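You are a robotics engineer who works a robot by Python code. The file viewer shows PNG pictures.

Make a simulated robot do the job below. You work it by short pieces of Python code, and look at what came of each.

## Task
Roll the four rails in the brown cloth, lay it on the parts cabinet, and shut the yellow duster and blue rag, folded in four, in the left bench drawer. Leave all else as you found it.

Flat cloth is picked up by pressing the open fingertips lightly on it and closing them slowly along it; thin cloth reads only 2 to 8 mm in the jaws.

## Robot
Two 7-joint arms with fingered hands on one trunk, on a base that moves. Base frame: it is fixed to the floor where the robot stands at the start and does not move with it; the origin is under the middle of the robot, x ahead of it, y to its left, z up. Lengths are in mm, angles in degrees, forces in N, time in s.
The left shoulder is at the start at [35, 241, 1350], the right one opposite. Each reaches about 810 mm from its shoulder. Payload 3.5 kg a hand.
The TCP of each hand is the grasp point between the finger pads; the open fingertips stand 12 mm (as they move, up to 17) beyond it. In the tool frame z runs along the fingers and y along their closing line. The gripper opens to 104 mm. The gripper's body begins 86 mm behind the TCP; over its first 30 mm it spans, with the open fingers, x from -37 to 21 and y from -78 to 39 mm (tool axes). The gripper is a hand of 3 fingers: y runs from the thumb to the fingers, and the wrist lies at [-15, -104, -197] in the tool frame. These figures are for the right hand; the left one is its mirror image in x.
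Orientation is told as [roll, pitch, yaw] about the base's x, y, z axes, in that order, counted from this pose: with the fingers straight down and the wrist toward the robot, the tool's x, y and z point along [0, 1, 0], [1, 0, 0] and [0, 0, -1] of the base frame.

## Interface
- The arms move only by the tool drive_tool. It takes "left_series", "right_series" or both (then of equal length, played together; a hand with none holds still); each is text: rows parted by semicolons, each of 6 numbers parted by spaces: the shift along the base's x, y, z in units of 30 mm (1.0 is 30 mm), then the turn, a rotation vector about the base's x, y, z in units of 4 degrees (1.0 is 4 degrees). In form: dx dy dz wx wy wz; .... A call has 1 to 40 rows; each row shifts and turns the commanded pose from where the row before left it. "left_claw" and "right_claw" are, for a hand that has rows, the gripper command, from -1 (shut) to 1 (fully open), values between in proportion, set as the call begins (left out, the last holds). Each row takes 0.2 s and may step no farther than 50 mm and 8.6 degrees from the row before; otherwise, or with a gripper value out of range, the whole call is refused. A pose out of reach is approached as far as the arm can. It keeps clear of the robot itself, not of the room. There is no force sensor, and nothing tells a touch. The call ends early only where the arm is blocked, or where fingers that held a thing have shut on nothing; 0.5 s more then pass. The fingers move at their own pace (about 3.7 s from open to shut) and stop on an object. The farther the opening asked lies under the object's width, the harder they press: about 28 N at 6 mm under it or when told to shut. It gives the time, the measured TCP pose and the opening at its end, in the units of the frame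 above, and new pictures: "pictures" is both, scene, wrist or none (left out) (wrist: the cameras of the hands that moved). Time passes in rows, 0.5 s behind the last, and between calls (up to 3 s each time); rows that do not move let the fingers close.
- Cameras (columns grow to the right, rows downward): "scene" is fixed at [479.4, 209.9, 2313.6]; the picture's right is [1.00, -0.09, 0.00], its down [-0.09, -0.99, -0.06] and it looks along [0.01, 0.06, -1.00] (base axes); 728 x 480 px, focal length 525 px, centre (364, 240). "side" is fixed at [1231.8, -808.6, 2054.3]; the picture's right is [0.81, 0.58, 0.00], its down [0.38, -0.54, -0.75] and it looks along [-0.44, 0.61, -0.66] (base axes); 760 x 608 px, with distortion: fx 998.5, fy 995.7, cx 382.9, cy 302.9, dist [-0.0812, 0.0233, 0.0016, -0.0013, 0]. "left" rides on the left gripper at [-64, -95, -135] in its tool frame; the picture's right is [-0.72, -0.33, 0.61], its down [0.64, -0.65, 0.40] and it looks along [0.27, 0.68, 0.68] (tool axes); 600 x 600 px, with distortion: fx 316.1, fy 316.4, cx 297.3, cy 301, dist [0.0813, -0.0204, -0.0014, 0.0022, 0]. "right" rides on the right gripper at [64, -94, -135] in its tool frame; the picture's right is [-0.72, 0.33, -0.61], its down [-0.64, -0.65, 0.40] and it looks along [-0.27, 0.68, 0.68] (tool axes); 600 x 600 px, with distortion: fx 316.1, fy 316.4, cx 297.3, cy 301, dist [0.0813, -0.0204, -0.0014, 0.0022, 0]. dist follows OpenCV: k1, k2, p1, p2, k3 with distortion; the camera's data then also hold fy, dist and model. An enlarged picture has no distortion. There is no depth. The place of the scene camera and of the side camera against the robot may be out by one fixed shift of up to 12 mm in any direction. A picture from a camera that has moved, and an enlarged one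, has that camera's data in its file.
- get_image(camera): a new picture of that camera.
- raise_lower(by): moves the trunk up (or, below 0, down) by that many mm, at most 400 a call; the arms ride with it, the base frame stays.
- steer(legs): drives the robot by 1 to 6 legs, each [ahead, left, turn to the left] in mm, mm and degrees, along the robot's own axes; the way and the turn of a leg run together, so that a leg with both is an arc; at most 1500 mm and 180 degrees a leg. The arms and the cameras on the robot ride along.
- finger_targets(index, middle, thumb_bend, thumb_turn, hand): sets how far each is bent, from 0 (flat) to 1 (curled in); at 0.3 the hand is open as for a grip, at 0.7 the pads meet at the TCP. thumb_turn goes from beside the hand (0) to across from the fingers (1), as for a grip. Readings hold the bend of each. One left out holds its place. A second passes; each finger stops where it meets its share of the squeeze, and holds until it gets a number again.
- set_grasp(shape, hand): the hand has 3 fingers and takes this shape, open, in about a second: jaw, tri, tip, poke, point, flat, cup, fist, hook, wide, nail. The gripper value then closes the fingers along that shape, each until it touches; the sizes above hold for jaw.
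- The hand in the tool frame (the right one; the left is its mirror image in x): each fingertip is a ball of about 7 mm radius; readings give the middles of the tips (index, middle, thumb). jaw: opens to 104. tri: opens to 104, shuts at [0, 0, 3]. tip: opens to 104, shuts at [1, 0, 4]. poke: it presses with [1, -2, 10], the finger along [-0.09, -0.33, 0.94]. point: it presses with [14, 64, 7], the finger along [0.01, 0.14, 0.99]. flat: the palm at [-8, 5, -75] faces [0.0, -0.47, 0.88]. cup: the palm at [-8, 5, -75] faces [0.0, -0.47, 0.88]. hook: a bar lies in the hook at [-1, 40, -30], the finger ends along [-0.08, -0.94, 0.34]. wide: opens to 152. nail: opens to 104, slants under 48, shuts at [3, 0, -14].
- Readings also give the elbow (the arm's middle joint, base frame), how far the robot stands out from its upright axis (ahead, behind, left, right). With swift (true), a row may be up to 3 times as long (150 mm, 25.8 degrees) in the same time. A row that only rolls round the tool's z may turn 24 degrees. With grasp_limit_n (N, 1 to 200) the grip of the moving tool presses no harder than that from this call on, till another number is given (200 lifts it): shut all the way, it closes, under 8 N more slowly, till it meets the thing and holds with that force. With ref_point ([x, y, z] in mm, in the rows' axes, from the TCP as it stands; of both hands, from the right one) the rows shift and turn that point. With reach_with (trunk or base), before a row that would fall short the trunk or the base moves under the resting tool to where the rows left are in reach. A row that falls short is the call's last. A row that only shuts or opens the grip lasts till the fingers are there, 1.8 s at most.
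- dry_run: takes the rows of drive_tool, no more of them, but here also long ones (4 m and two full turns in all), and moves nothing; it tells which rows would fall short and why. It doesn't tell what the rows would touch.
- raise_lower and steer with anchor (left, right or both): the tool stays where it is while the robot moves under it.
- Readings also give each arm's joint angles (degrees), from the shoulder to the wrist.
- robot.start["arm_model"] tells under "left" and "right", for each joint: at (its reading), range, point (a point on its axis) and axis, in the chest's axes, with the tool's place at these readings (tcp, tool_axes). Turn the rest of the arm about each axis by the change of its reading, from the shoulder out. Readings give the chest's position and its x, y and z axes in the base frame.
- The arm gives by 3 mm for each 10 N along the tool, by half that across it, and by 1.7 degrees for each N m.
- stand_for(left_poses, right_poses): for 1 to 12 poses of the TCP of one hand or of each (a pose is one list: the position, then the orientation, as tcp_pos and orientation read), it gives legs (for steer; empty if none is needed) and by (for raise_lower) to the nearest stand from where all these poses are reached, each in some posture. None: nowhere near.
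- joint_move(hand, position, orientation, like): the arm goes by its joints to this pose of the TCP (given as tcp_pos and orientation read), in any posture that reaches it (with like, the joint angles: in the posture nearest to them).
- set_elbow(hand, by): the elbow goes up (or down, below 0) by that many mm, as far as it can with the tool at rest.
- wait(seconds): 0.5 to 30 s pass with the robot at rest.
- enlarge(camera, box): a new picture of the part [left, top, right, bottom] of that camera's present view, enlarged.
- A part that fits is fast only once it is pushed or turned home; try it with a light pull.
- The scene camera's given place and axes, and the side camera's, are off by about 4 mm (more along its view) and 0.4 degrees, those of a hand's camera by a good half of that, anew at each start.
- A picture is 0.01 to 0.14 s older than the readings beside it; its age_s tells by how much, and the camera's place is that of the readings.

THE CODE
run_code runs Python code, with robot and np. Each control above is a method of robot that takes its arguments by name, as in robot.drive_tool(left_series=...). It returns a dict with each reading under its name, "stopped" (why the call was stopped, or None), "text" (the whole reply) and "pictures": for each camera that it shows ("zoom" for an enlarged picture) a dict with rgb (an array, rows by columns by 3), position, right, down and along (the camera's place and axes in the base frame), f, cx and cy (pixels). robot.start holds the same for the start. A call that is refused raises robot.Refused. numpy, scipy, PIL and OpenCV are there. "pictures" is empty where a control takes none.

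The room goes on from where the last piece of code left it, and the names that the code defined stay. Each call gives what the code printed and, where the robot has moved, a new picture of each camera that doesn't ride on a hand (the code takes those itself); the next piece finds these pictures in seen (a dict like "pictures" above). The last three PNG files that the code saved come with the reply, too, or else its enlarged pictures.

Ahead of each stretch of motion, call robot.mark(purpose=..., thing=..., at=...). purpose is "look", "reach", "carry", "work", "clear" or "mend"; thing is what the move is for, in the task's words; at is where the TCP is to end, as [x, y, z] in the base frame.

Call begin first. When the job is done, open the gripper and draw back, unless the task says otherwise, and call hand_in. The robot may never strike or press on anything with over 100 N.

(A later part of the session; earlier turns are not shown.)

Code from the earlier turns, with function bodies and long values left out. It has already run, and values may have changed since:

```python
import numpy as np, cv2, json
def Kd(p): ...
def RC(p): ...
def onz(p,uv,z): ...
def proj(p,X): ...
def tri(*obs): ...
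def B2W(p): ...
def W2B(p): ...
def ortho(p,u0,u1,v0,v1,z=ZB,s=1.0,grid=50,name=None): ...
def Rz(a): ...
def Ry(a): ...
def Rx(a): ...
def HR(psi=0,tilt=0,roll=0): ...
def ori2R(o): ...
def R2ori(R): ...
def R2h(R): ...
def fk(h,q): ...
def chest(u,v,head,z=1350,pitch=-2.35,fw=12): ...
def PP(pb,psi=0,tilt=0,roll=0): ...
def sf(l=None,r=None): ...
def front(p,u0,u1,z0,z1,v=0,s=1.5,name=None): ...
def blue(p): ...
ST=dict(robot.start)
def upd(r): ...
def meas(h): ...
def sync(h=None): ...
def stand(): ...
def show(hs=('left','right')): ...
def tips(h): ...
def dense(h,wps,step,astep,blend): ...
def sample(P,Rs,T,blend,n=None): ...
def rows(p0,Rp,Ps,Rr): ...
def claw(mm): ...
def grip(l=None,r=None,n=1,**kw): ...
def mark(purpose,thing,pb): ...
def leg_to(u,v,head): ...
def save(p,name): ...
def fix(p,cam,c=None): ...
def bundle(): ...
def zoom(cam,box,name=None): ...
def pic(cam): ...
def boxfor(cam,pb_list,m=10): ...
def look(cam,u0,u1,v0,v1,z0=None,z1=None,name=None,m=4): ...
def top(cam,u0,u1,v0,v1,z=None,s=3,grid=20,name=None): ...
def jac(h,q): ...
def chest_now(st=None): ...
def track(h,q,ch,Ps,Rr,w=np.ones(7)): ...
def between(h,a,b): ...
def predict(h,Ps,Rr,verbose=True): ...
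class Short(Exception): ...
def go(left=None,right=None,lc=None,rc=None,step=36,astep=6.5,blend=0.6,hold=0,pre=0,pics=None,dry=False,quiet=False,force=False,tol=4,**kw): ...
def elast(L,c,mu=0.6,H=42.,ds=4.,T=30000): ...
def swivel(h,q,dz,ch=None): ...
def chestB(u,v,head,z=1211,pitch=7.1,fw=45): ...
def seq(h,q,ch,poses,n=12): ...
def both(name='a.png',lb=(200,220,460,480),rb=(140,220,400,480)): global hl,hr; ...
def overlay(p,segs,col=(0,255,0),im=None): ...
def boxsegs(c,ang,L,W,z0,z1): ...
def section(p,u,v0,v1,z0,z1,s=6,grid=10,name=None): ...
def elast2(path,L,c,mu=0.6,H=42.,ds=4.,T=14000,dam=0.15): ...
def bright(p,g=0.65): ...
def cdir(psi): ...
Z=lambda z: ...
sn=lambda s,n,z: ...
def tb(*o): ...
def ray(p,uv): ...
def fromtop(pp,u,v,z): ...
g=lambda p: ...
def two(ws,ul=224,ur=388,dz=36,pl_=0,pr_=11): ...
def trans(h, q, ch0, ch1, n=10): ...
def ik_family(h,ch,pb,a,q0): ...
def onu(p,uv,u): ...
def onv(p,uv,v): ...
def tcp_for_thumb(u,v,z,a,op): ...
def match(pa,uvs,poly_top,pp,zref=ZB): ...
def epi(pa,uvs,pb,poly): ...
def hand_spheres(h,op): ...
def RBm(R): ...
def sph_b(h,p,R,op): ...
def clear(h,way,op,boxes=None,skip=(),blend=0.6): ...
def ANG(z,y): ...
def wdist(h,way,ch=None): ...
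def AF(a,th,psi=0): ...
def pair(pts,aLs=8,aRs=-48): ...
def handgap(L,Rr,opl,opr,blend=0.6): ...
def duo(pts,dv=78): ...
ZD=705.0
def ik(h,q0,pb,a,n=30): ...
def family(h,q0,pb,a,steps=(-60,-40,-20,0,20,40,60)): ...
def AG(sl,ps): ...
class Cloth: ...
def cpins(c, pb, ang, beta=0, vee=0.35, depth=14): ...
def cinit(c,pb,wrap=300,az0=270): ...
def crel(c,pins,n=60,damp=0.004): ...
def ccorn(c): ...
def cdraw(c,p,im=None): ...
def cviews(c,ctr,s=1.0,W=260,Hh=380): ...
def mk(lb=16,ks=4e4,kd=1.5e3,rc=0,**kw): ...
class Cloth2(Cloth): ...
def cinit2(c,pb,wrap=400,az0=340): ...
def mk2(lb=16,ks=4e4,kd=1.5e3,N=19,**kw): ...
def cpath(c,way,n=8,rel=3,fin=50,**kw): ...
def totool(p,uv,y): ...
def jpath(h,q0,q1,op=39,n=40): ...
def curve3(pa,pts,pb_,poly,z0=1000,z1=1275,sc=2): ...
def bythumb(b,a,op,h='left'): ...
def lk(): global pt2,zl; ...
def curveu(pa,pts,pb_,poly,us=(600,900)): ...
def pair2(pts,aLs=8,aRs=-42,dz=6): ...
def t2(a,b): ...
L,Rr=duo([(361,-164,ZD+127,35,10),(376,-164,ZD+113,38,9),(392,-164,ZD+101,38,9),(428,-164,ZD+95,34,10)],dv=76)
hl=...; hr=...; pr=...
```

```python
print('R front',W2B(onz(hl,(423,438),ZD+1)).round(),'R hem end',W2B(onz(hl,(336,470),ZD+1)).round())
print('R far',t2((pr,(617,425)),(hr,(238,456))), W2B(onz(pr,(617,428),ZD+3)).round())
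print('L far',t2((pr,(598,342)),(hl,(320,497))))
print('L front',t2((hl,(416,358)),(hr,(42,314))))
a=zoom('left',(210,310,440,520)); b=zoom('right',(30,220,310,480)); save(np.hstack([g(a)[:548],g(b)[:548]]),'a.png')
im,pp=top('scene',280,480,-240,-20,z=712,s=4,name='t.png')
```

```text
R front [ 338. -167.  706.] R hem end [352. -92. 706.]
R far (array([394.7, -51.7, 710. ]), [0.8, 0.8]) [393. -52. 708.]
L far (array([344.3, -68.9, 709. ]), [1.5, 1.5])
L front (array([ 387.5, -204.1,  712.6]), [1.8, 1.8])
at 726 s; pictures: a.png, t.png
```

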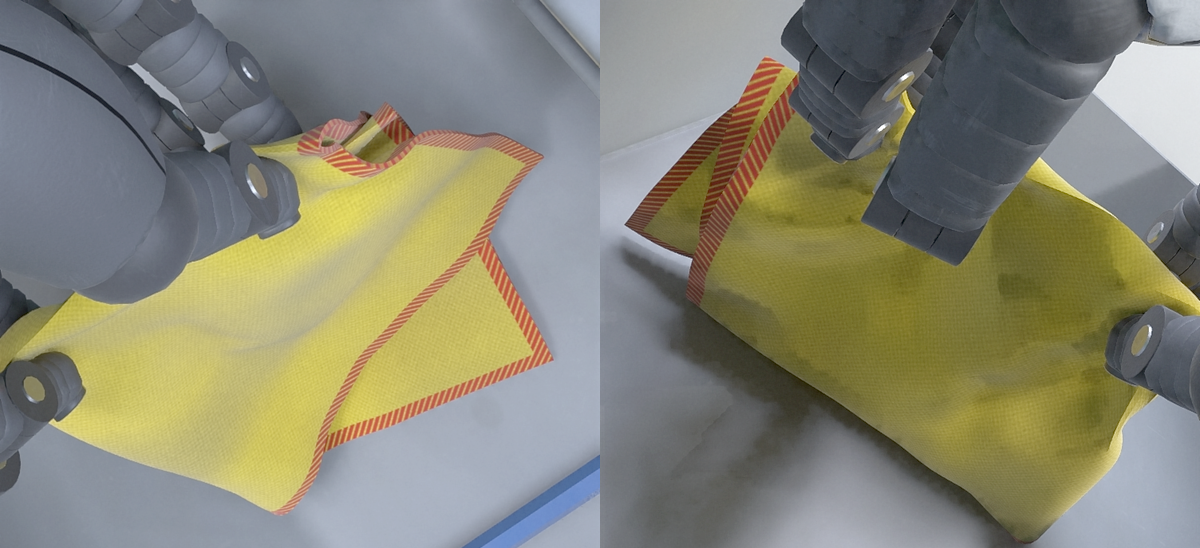

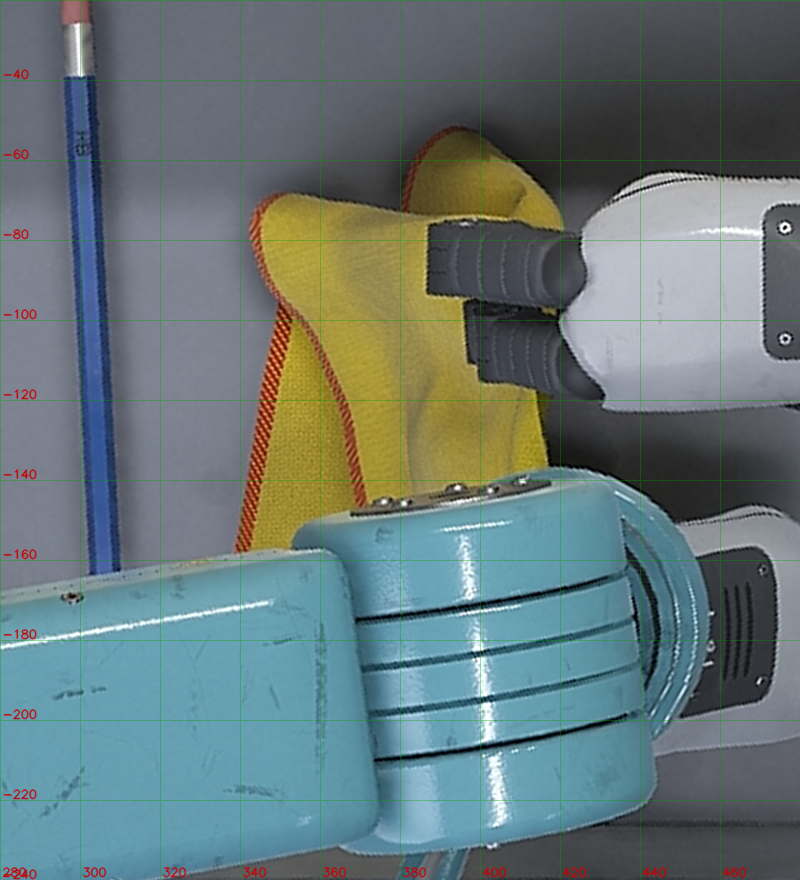

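```python
L,Rr=duo([(456,-164,ZD+68,28,12),(489,-164,ZD+27,22,10)],dv=76)
clear('left',L,0); clear('right',Rr,0); wdist('left',L); wdist('right',Rr)
if go(left=L,right=Rr,dry=True):
    go(left=L,right=Rr)
    hl=pic('left'); hr=pic('right'); save(np.hstack([g(hl),g(hr)]),'a.png')
    pr=look('side',330,540,-220,-40,705,780,'s.png')
    im,pp=top('scene',280,560,-240,-20,z=712,s=3.5,name='t.png')
```

```text
left {'dfront': (46.0, 'palm1', [489.0, -164.0, 732.0]), 'dfloor': (13.3, 'index', [489.0, -164.0, 732.0])}
right {'slab': (16.0, 'wrist', [489.0, -88.0, 732.0]), 'dfront': (50.0, 'camera', [489.0, -88.0, 732.0]), 'dfloor': (13.6, 'thumb', [489.0, -88.0, 732.0])}
wrist-shoulder 289 0 328
wrist-shoulder 500 27 506
11 rows: ['every row is in reach']
left pred elbow end [ 223.1 -193.9 1094.9] leftmost [ 200.9 -209.  1140.9] lowest z 1095 q end [  86.6   48.2 -121.   123.    59.5  -46.3   -6.1] err 0.2
right pred elbow end [ 906.4 -150.6  986.5] leftmost [ 883.8 -165.   969.5] lowest z 970 q end [  66.1    4.2 -101.8   72.4  -68.4   13.5  123.5] err 0.2
left tcp [ 490.  -163.9  732. ] ang [-90.1 -20.8  -0.1] open 0.0 elbow [ 224.9 -192.3 1095. ] q [  86.5   47.7 -121.   122.7   59.5  -46.4   -6. ] err [1.  0.1 0. ]
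right tcp [490.3 -88.8 730.7] ang [90.  23.6  0.1] open 2.2 elbow [ 907.6 -152.2  985. ] q [  65.4    4.4 -101.5   72.2  -67.4   13.7  121.9] err [ 1.3 -0.8 -1.3]
stand [ 672.7 -479.1    0.4] chest [ 673.5 -421.5 1162.8] t 728.6 stopped None
at 729 s; pictures: scene, side, a.png, s.png, t.png
```

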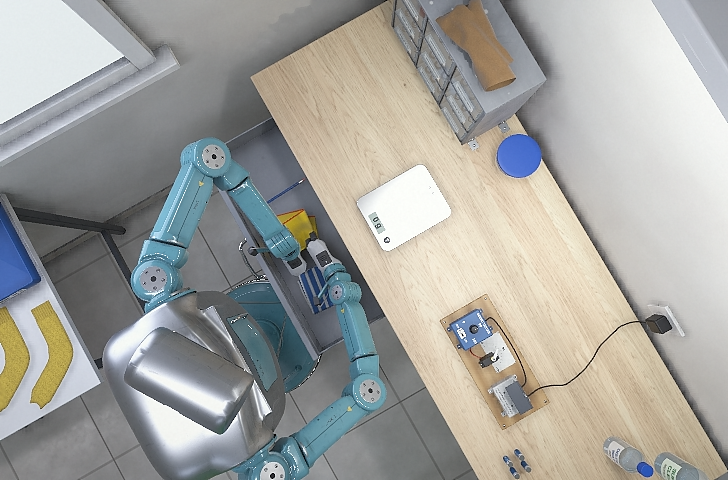

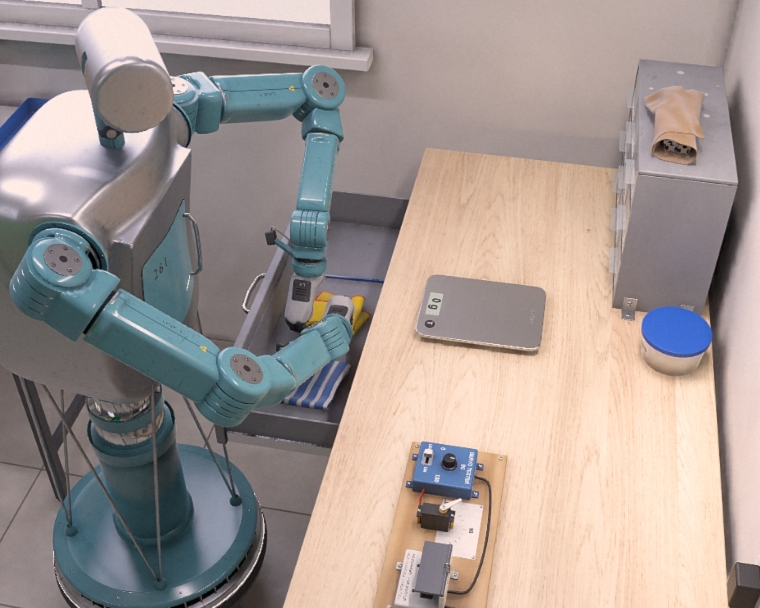

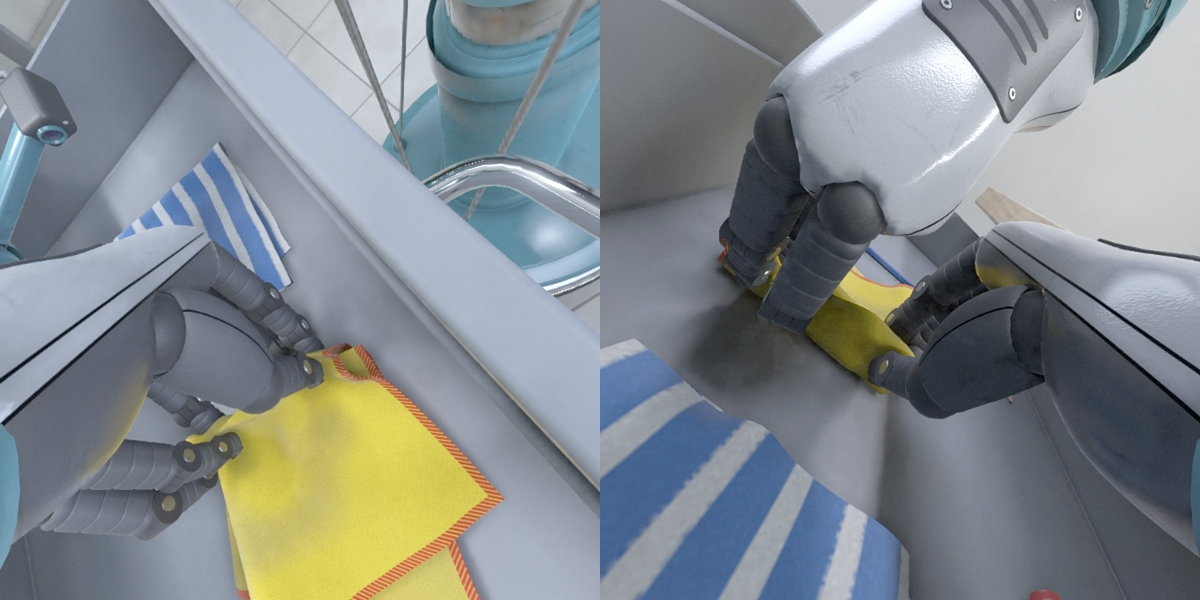

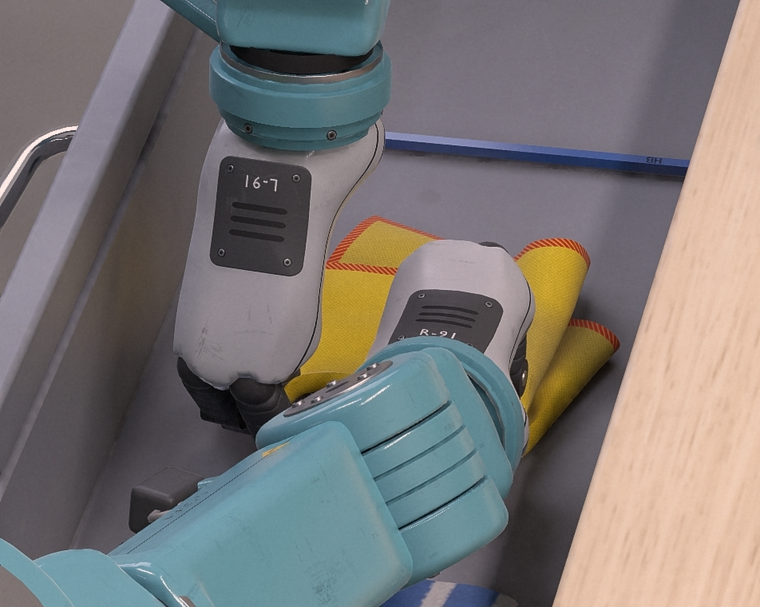

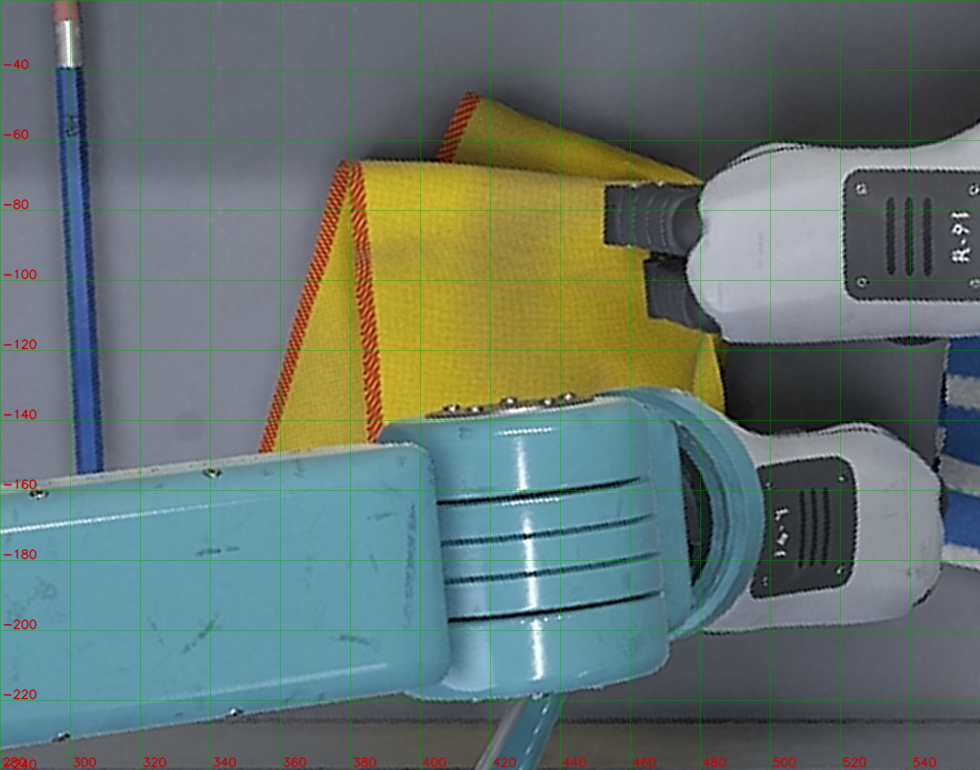

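```python
mark('clear','yellow duster',[512,-164,ZD+110])
grip(l=26,r=26)
L3,Rr3=duo([(508,-164,ZD+26,8,6)],dv=76)
clear('left',L3,42); clear('right',Rr3,42)
go(left=L3,right=Rr3,lc=claw(42),rc=claw(42),astep=3,quiet=True)
hl=pic('left'); hr=pic('right'); save(np.hstack([g(hl),g(hr)]),'a.png')
im,pp=top('scene',280,560,-240,-20,z=712,s=3.5,name='t.png')
```

```text
left tcp [ 489.8 -164.2  732.1] ang [-90.1 -20.8  -0.1] open 27.8 elbow [ 224.9 -192.3 1095. ] q [  86.5   47.7 -121.1  122.8   59.5  -46.4   -5.9] err [ 0.8 -0.2  0.1]
right tcp [490.1 -88.6 730.9] ang [89.9 23.6  0.1] open 28.2 elbow [ 907.6 -152.2  985. ] q [  65.5    4.4 -101.5   72.1  -67.4   13.7  122. ] err [ 1.1 -0.6 -1.1]
stand [ 672.7 -479.1    0.4] chest [ 673.5 -421.6 1162.8] t 729.7 stopped None
left {'dfront': (46.0, 'palm1', [493.0, -164.0, 732.0]), 'dfloor': (6.0, 'index', [489.0, -164.0, 732.0])}
right {'slab': (16.0, 'wrist', [489.0, -88.0, 732.0]), 'dfront': (50.1, 'camera', [489.0, -88.0, 732.0]), 'dfloor': (5.2, 'thumb', [489.0, -88.0, 732.0])}
at 732 s; pictures: scene, side, a.png, t.png
```

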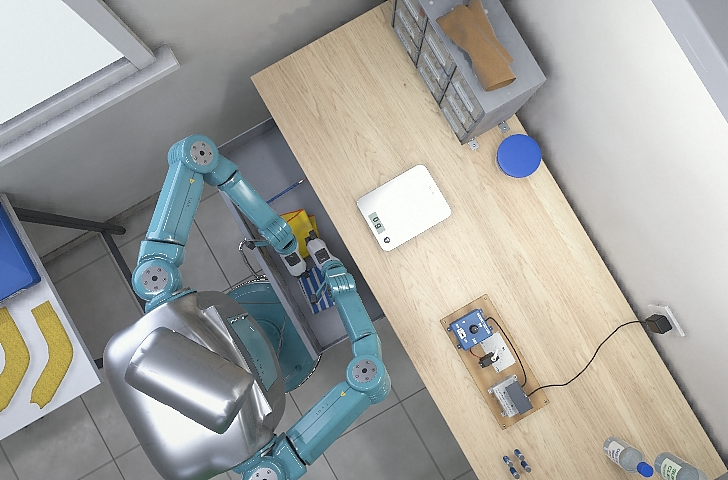

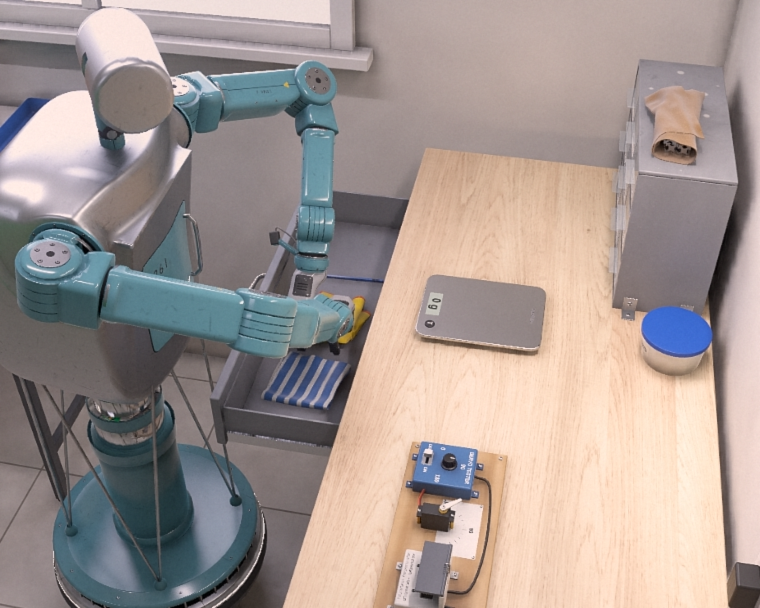

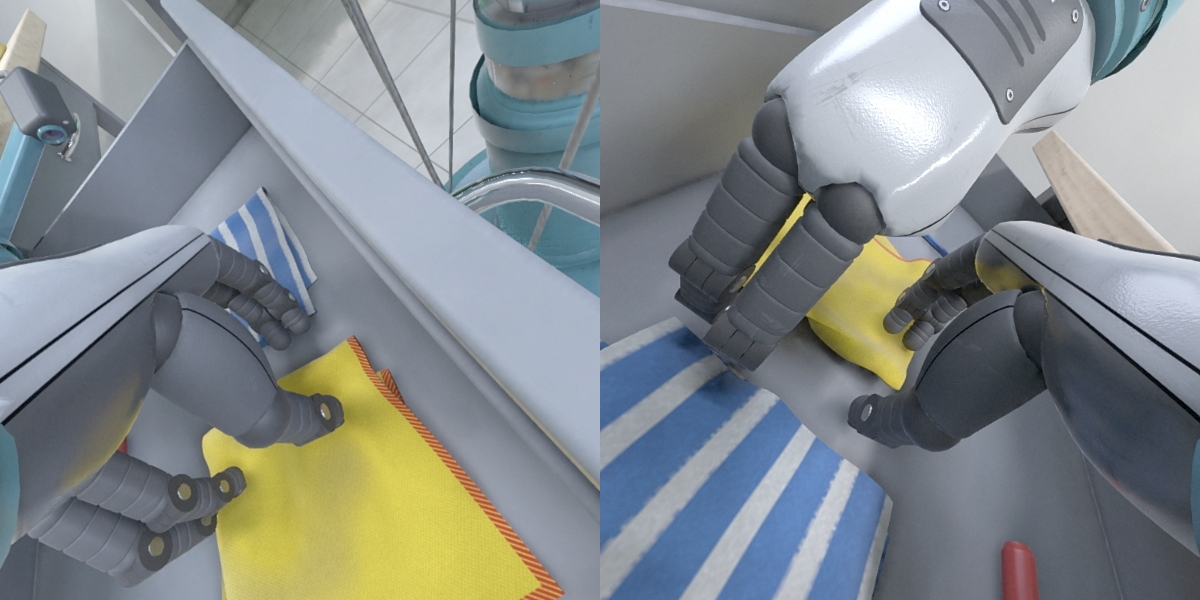

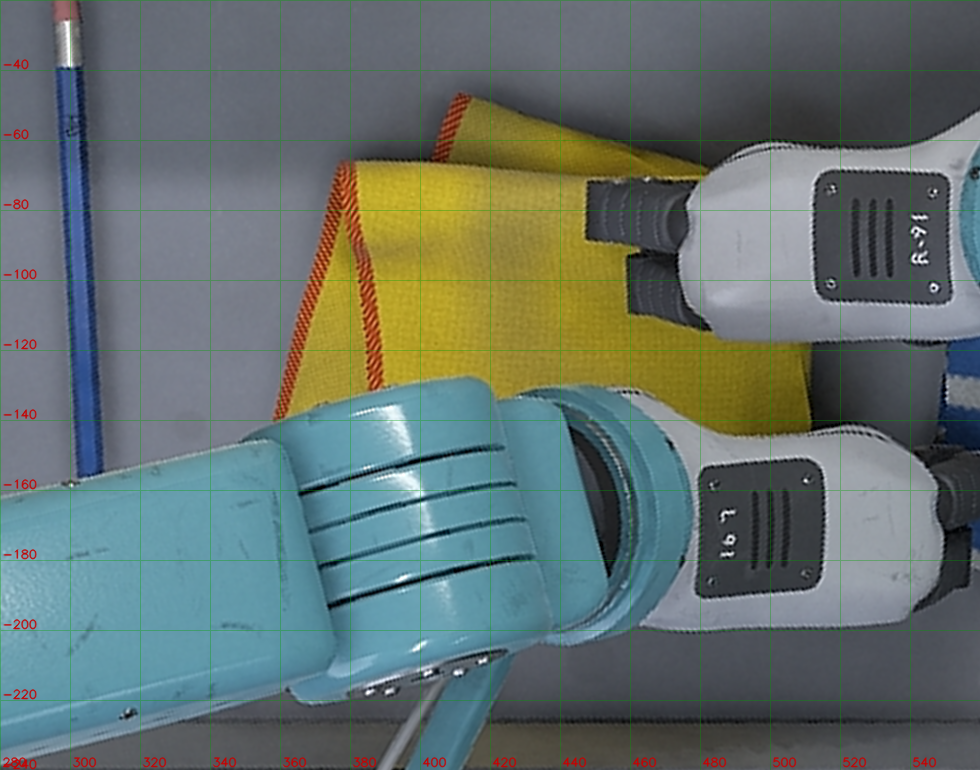

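```python
L=[([505,-165,ZD+70],(-90,-3,0),16),([450,-178,ZD+110],(-90,1.5,0),22),([405,-182,ZD+112],(-90,1.5,0),22)]
Rr=[([514,-90,ZD+72],(90,6,0),16),([570,-100,ZD+150],(88,6,0),26),([630,-105,ZD+215],(85,6,0),30)]
clear('left',L,42); clear('right',Rr,42); wdist('left',L); wdist('right',Rr); handgap(L,Rr,42,42)
if go(left=L,right=Rr,dry=True):
    go(left=L,right=Rr)
    hl=pic('left'); hr=pic('right'); save(np.hstack([g(hl),g(hr)]),'a.png')
    pr=look('side',330,540,-220,-40,705,730,'s.png')
    i1=ortho(hr,320,560,-230,-30,z=ZD+5,s=3.5,grid=20); i2=ortho(hl,320,560,-230,-30,z=ZD+5,s=3.5,grid=20); save(np.hstack([i1,i2]),'b.png')
```

```text
left {'dfront': (34.5, 'index', [405.0, -182.0, 817.0]), 'dfloor': (11.8, 'index', [508.0, -164.0, 731.0])}
right {'slab': (25.0, 'cuff', [508.0, -88.0, 731.0]), 'dfloor': (11.2, 'thumb', [508.0, -88.0, 731.0])}
wrist-shoulder 298 39 336
wrist-shoulder 343 59 492
hand gap (18.5, 'palm2', 'palm1', 13)
12 rows: ['every row is in reach']
left pred elbow end [ 134.1 -355.  1141.6] leftmost [ 134.1 -355.  1141.6] lowest z 1095 q end [  97.4   85.  -121.   127.2  108.3  -41.6  -68.4] err 0.2
right pred elbow end [ 937.1 -141.3 1314.1] leftmost [ 841.6 -105.7 1157. ] lowest z 1090 q end [ 134.8    8.3 -139.3  119.5  -61.2   -3.7  172. ] err 0.2
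left tcp [ 405.4 -182.   817.3] ang [-90.    1.4   0.1] open 41.3 elbow [ 134.3 -354.4 1142. ] q [  97.1   84.9 -120.7  127.3  108.   -41.5  -68.1] err [0.4 0.  0.3]
right tcp [ 631.4 -105.2  918.8] ang [84.9  6.2 -0.1] open 41.3 elbow [ 944.6 -138.2 1308. ] q [ 133.4    9.8 -138.3  119.7  -35.9   -2.8  145.3] err [ 1.4 -0.2 -1.2]
stand [ 672.6 -479.     0.4] chest [ 673.5 -421.3 1162.1] t 734.5 stopped None
at 735 s; pictures: scene, side, a.png, s.png, b.png
```

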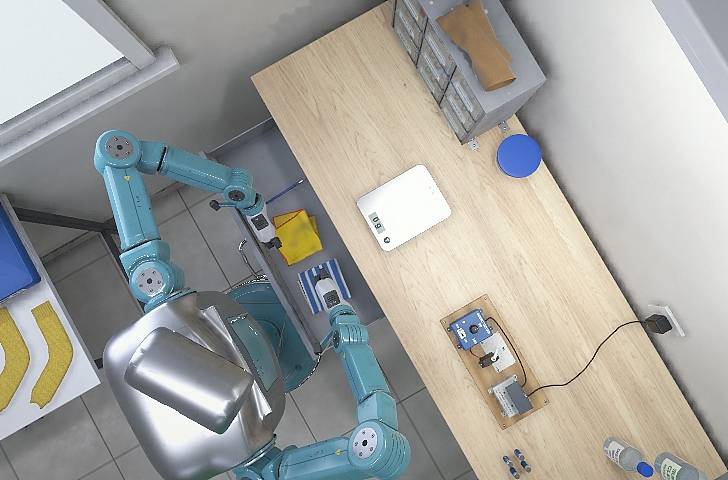

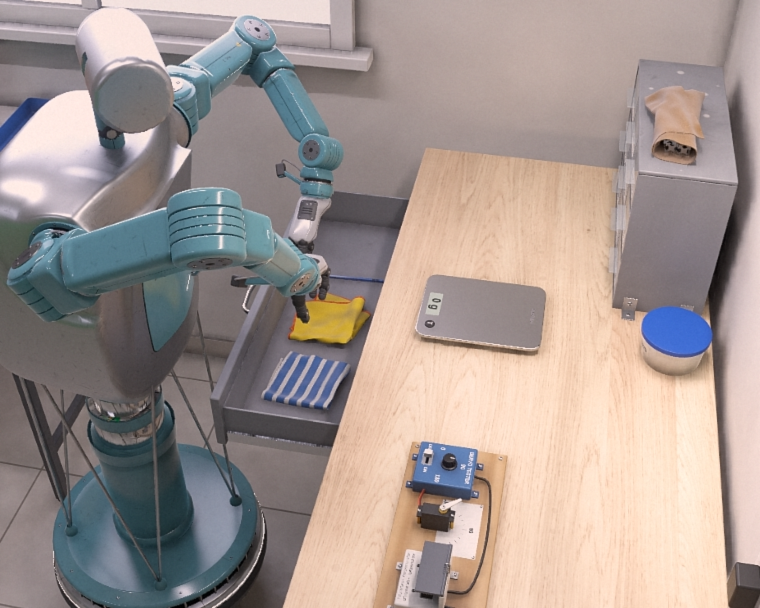

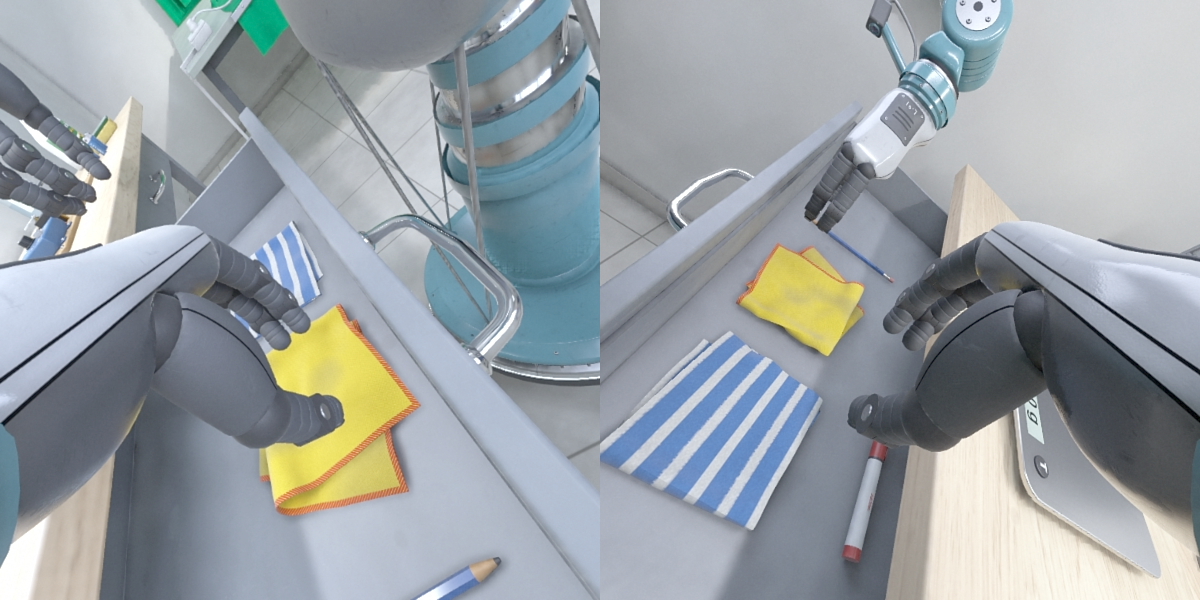

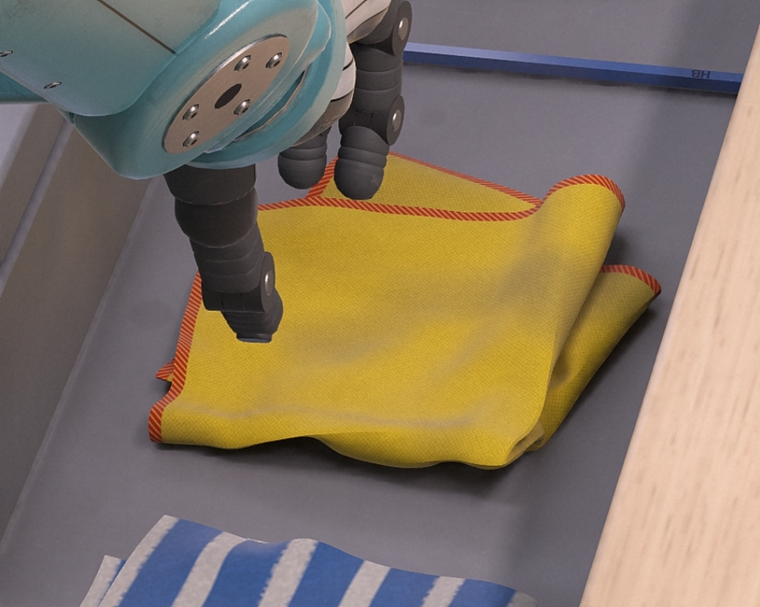

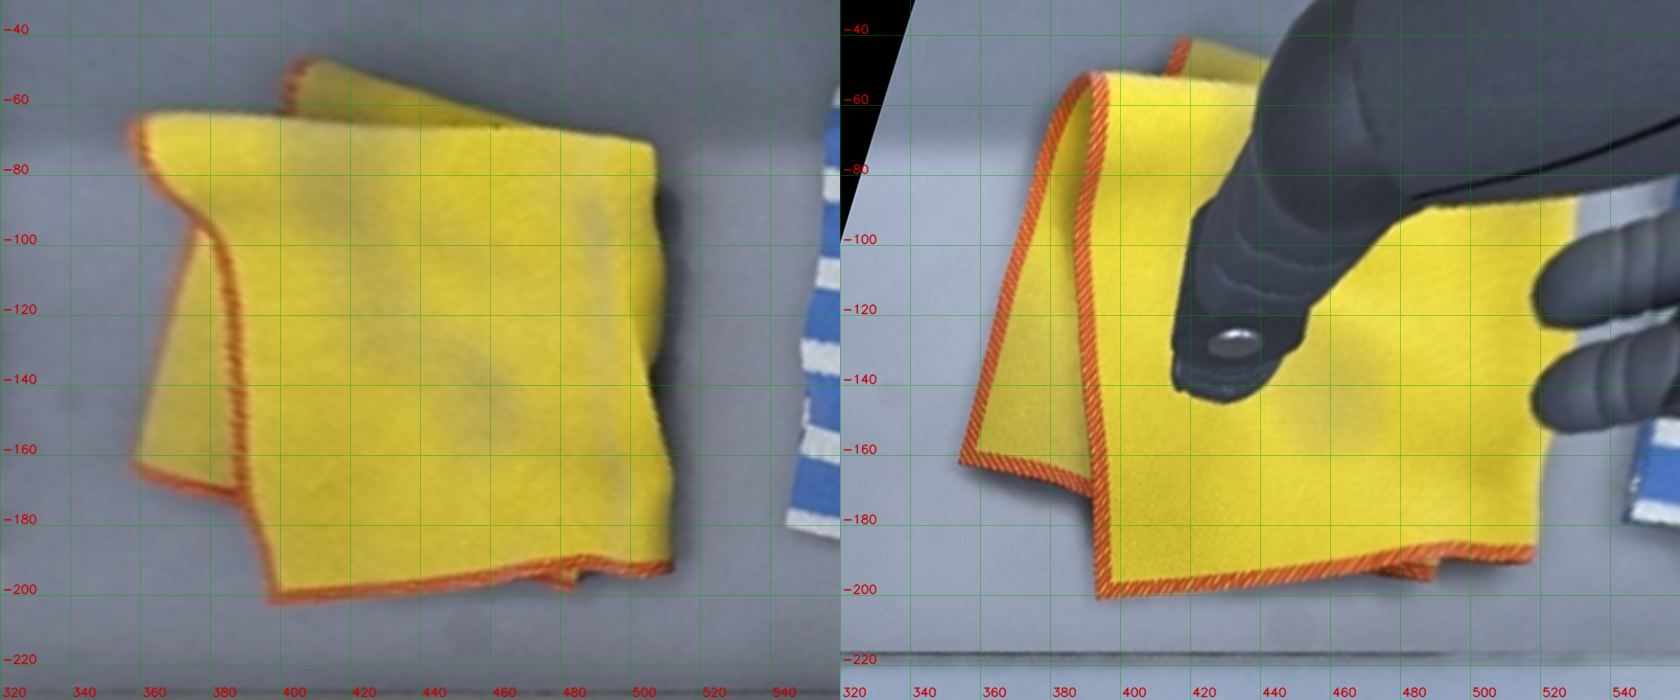

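```python
mark('mend','yellow duster: square the top layer',[402,-194,ZD+12])
r=robot.set_grasp(shape='poke',hand='left'); upd(r); print(ST['left_fingertips'], ST['left_opening'])
aP=(-90,0,0)
def tipat(u,v,z,a=aP): return np.array([u,v,z])-RBm(HR(*a))@np.array([-1,-2,10.])
w=[(tipat(401,-193,ZD+40),aP,20),(tipat(401,-193.5,ZD+8),aP,10)]
clear('left',w,0); wdist('left',w)
go(left=w); print(tips('left'))
hl=pic('left'); zl=zoom('left',(220,280,460,520)); zr=zoom('right',(120,200,280,360)); save(np.hstack([g(zl),g(zr)]),'a.png')
i2=ortho(hl,340,460,-225,-130,z=ZD+1.5,s=7,grid=10,name='b.png')
```

```text
[[-2.1, 3.9, 4.0], [9.4, -2.7, -44.3], [-11.8, 1.9, -38.3]] 0.0
left {'dfront': (17.5, 'palm1', [403.0, -192.0, 724.0]), 'dfloor': (6.5, 'index', [403.0, -192.0, 723.0])}
wrist-shoulder 311 0 355
left tcp [ 403.6 -192.7  723.1] ang [-90.    0.3   0. ] open 0.0 elbow [ 147.8 -312.3 1113. ] q [  82.3   74.8 -123.7  116.3  108.7  -26.4  -77.5] err [ 0.6 -0.2  0.1]
stand [ 672.7 -479.1    0.4] chest [ 673.5 -421.4 1162.2] t 738.5 stopped None
[[ 404.9 -194.6  720.2]
 [ 399.3 -183.8  770.1]
 [ 400.1 -198.8  764.4]]
at 738 s; pictures: scene, side, a.png, b.png
```

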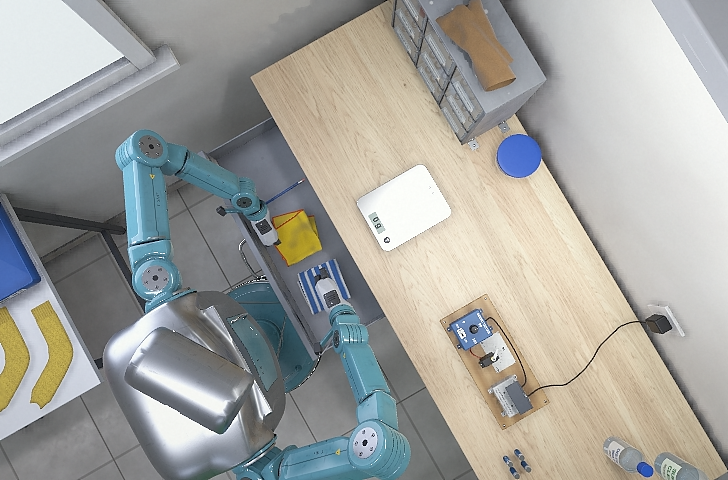

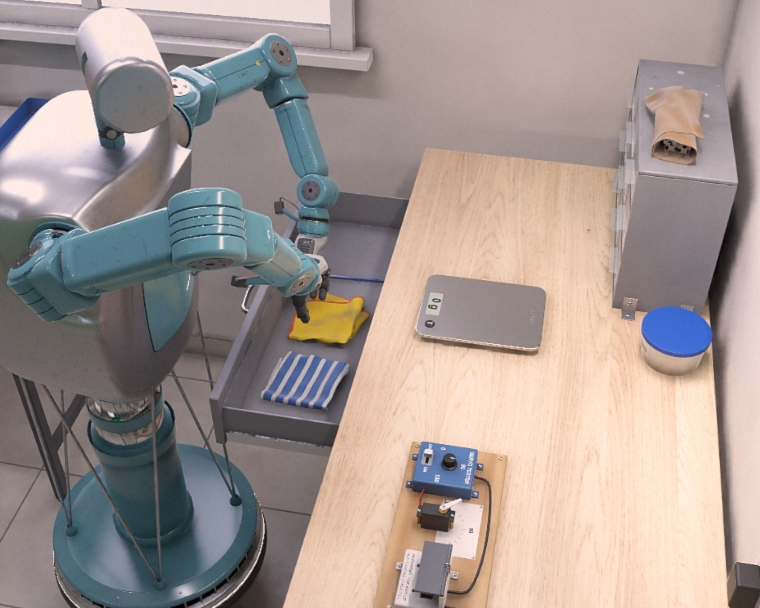

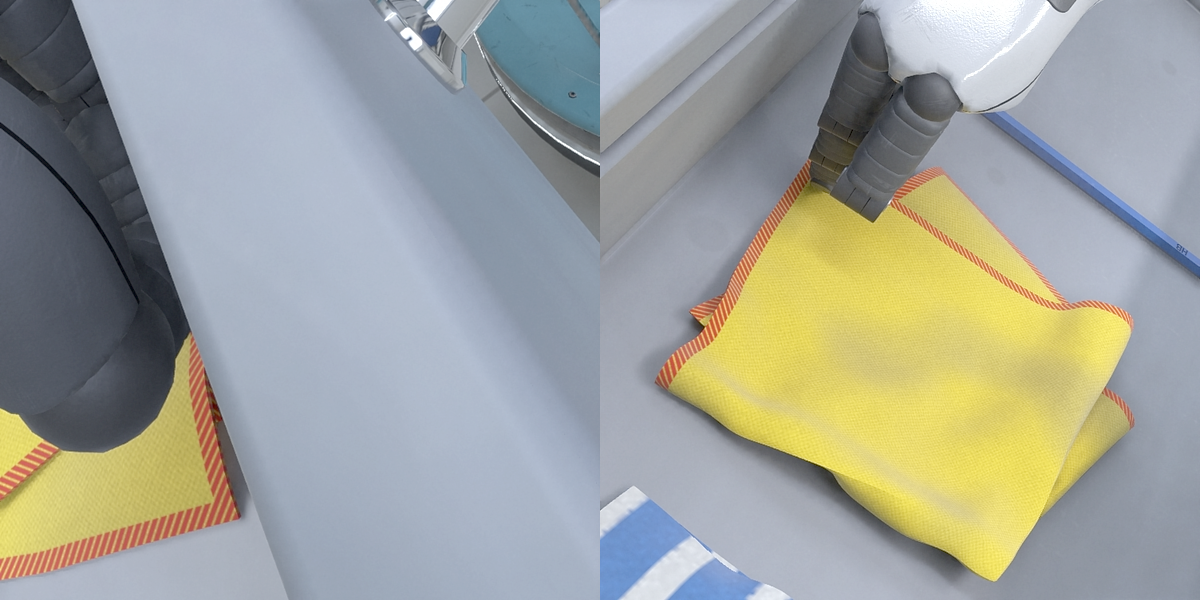

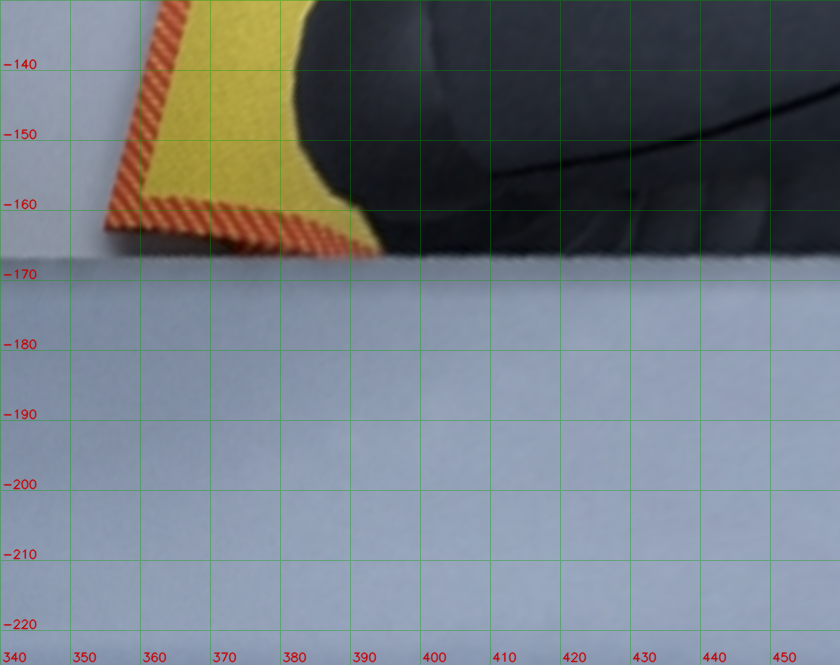

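```python
print('LO corner',W2B(onz(zr,(210,160),ZD+2)).round(1),'LI corner',W2B(onz(zr,(341,168),ZD+4)).round(1))
go(left=[([401,-191.5,715.3],aP,3)]); print(tips('left')[0],ST['left_fingertips'][0])
zr=zoom('right',(155,225,205,275)); save(g(zr),'a.png')
```

```text
LO corner [ 395.  -203.6  707. ] LI corner [ 356.  -164.8  709. ]
left tcp [ 402.7 -191.2  717.9] ang [-90.    0.5   0. ] open 0.0 elbow [ 149.  -309.5 1111. ] q [  81.1   74.1 -123.1  114.9  110.5  -26.1  -79.5] err [1.7 0.3 2.6]
stand [ 672.7 -479.1    0.4] chest [ 673.8 -421.8 1162.3] t 739.7 stopped None
[ 402.4 -193.8  714.6] [-2.6, -0.3, 3.3]
at 740 s; pictures: scene, side, a.png
```

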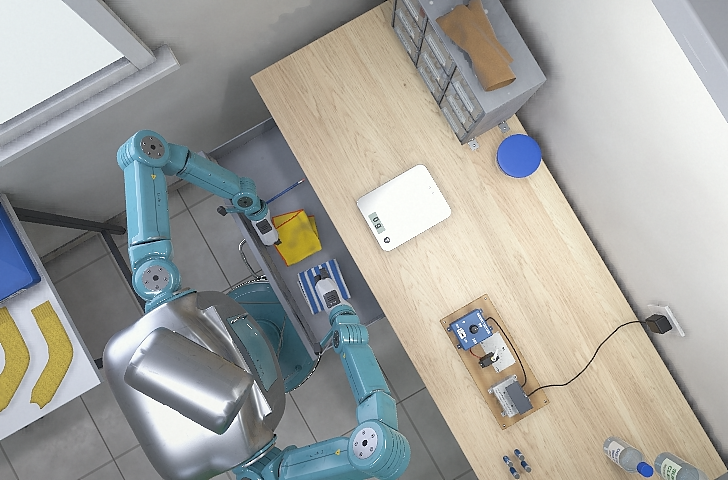

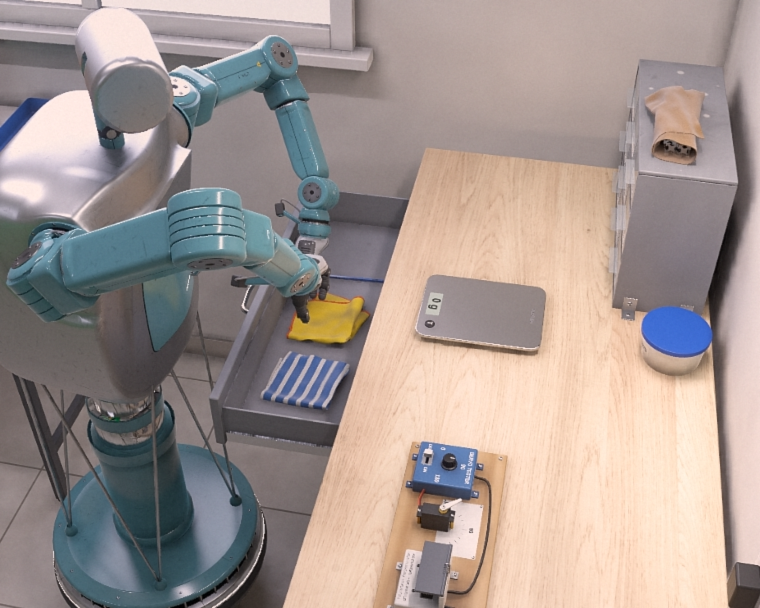

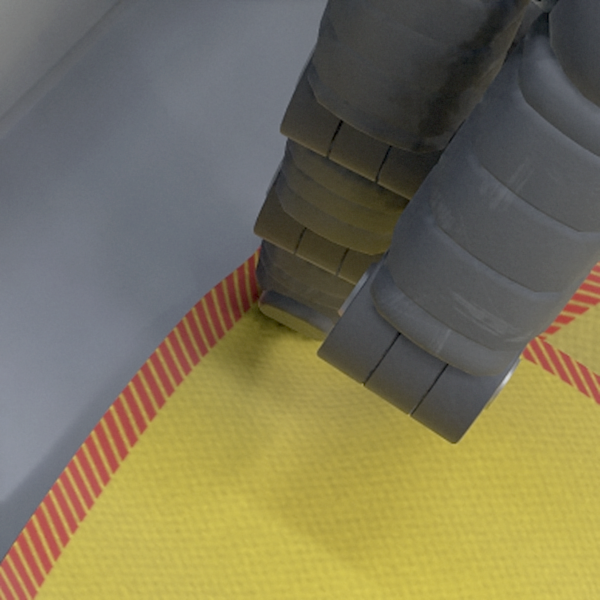

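```python
mark('mend','yellow duster: square the top layer',[368,-171,717])
go(left=[([399,-190,716.8],aP,3),([367,-171.5,716.8],aP,5)]); print(tips('left')[0],ST['left_fingertips'][0])
zr=zoom('right',(120,200,280,360)); zl=zoom('left',(220,280,460,520)); save(np.hstack([g(zl),g(zr)]),'a.png')
pr=look('side',330,540,-220,-40,705,730,'s.png')
im,pp=top('scene',320,560,-230,-30,z=712,s=3.5,name='t.png')
```

```text
left tcp [ 367.6 -171.2  718.4] ang [-90.    0.4   0. ] open 0.0 elbow [ 146.2 -318.1 1112. ] q [  79.    75.8 -118.   108.1  120.4  -32.7  -91.1] err [0.6 0.3 1.6]
stand [ 672.7 -479.1    0.4] chest [ 673.6 -421.6 1162.2] t 742.3 stopped None
[ 368.6 -172.8  715.4] [-1.6, 1.0, 3.0]
at 742 s; pictures: scene, side, a.png, s.png, t.png
```

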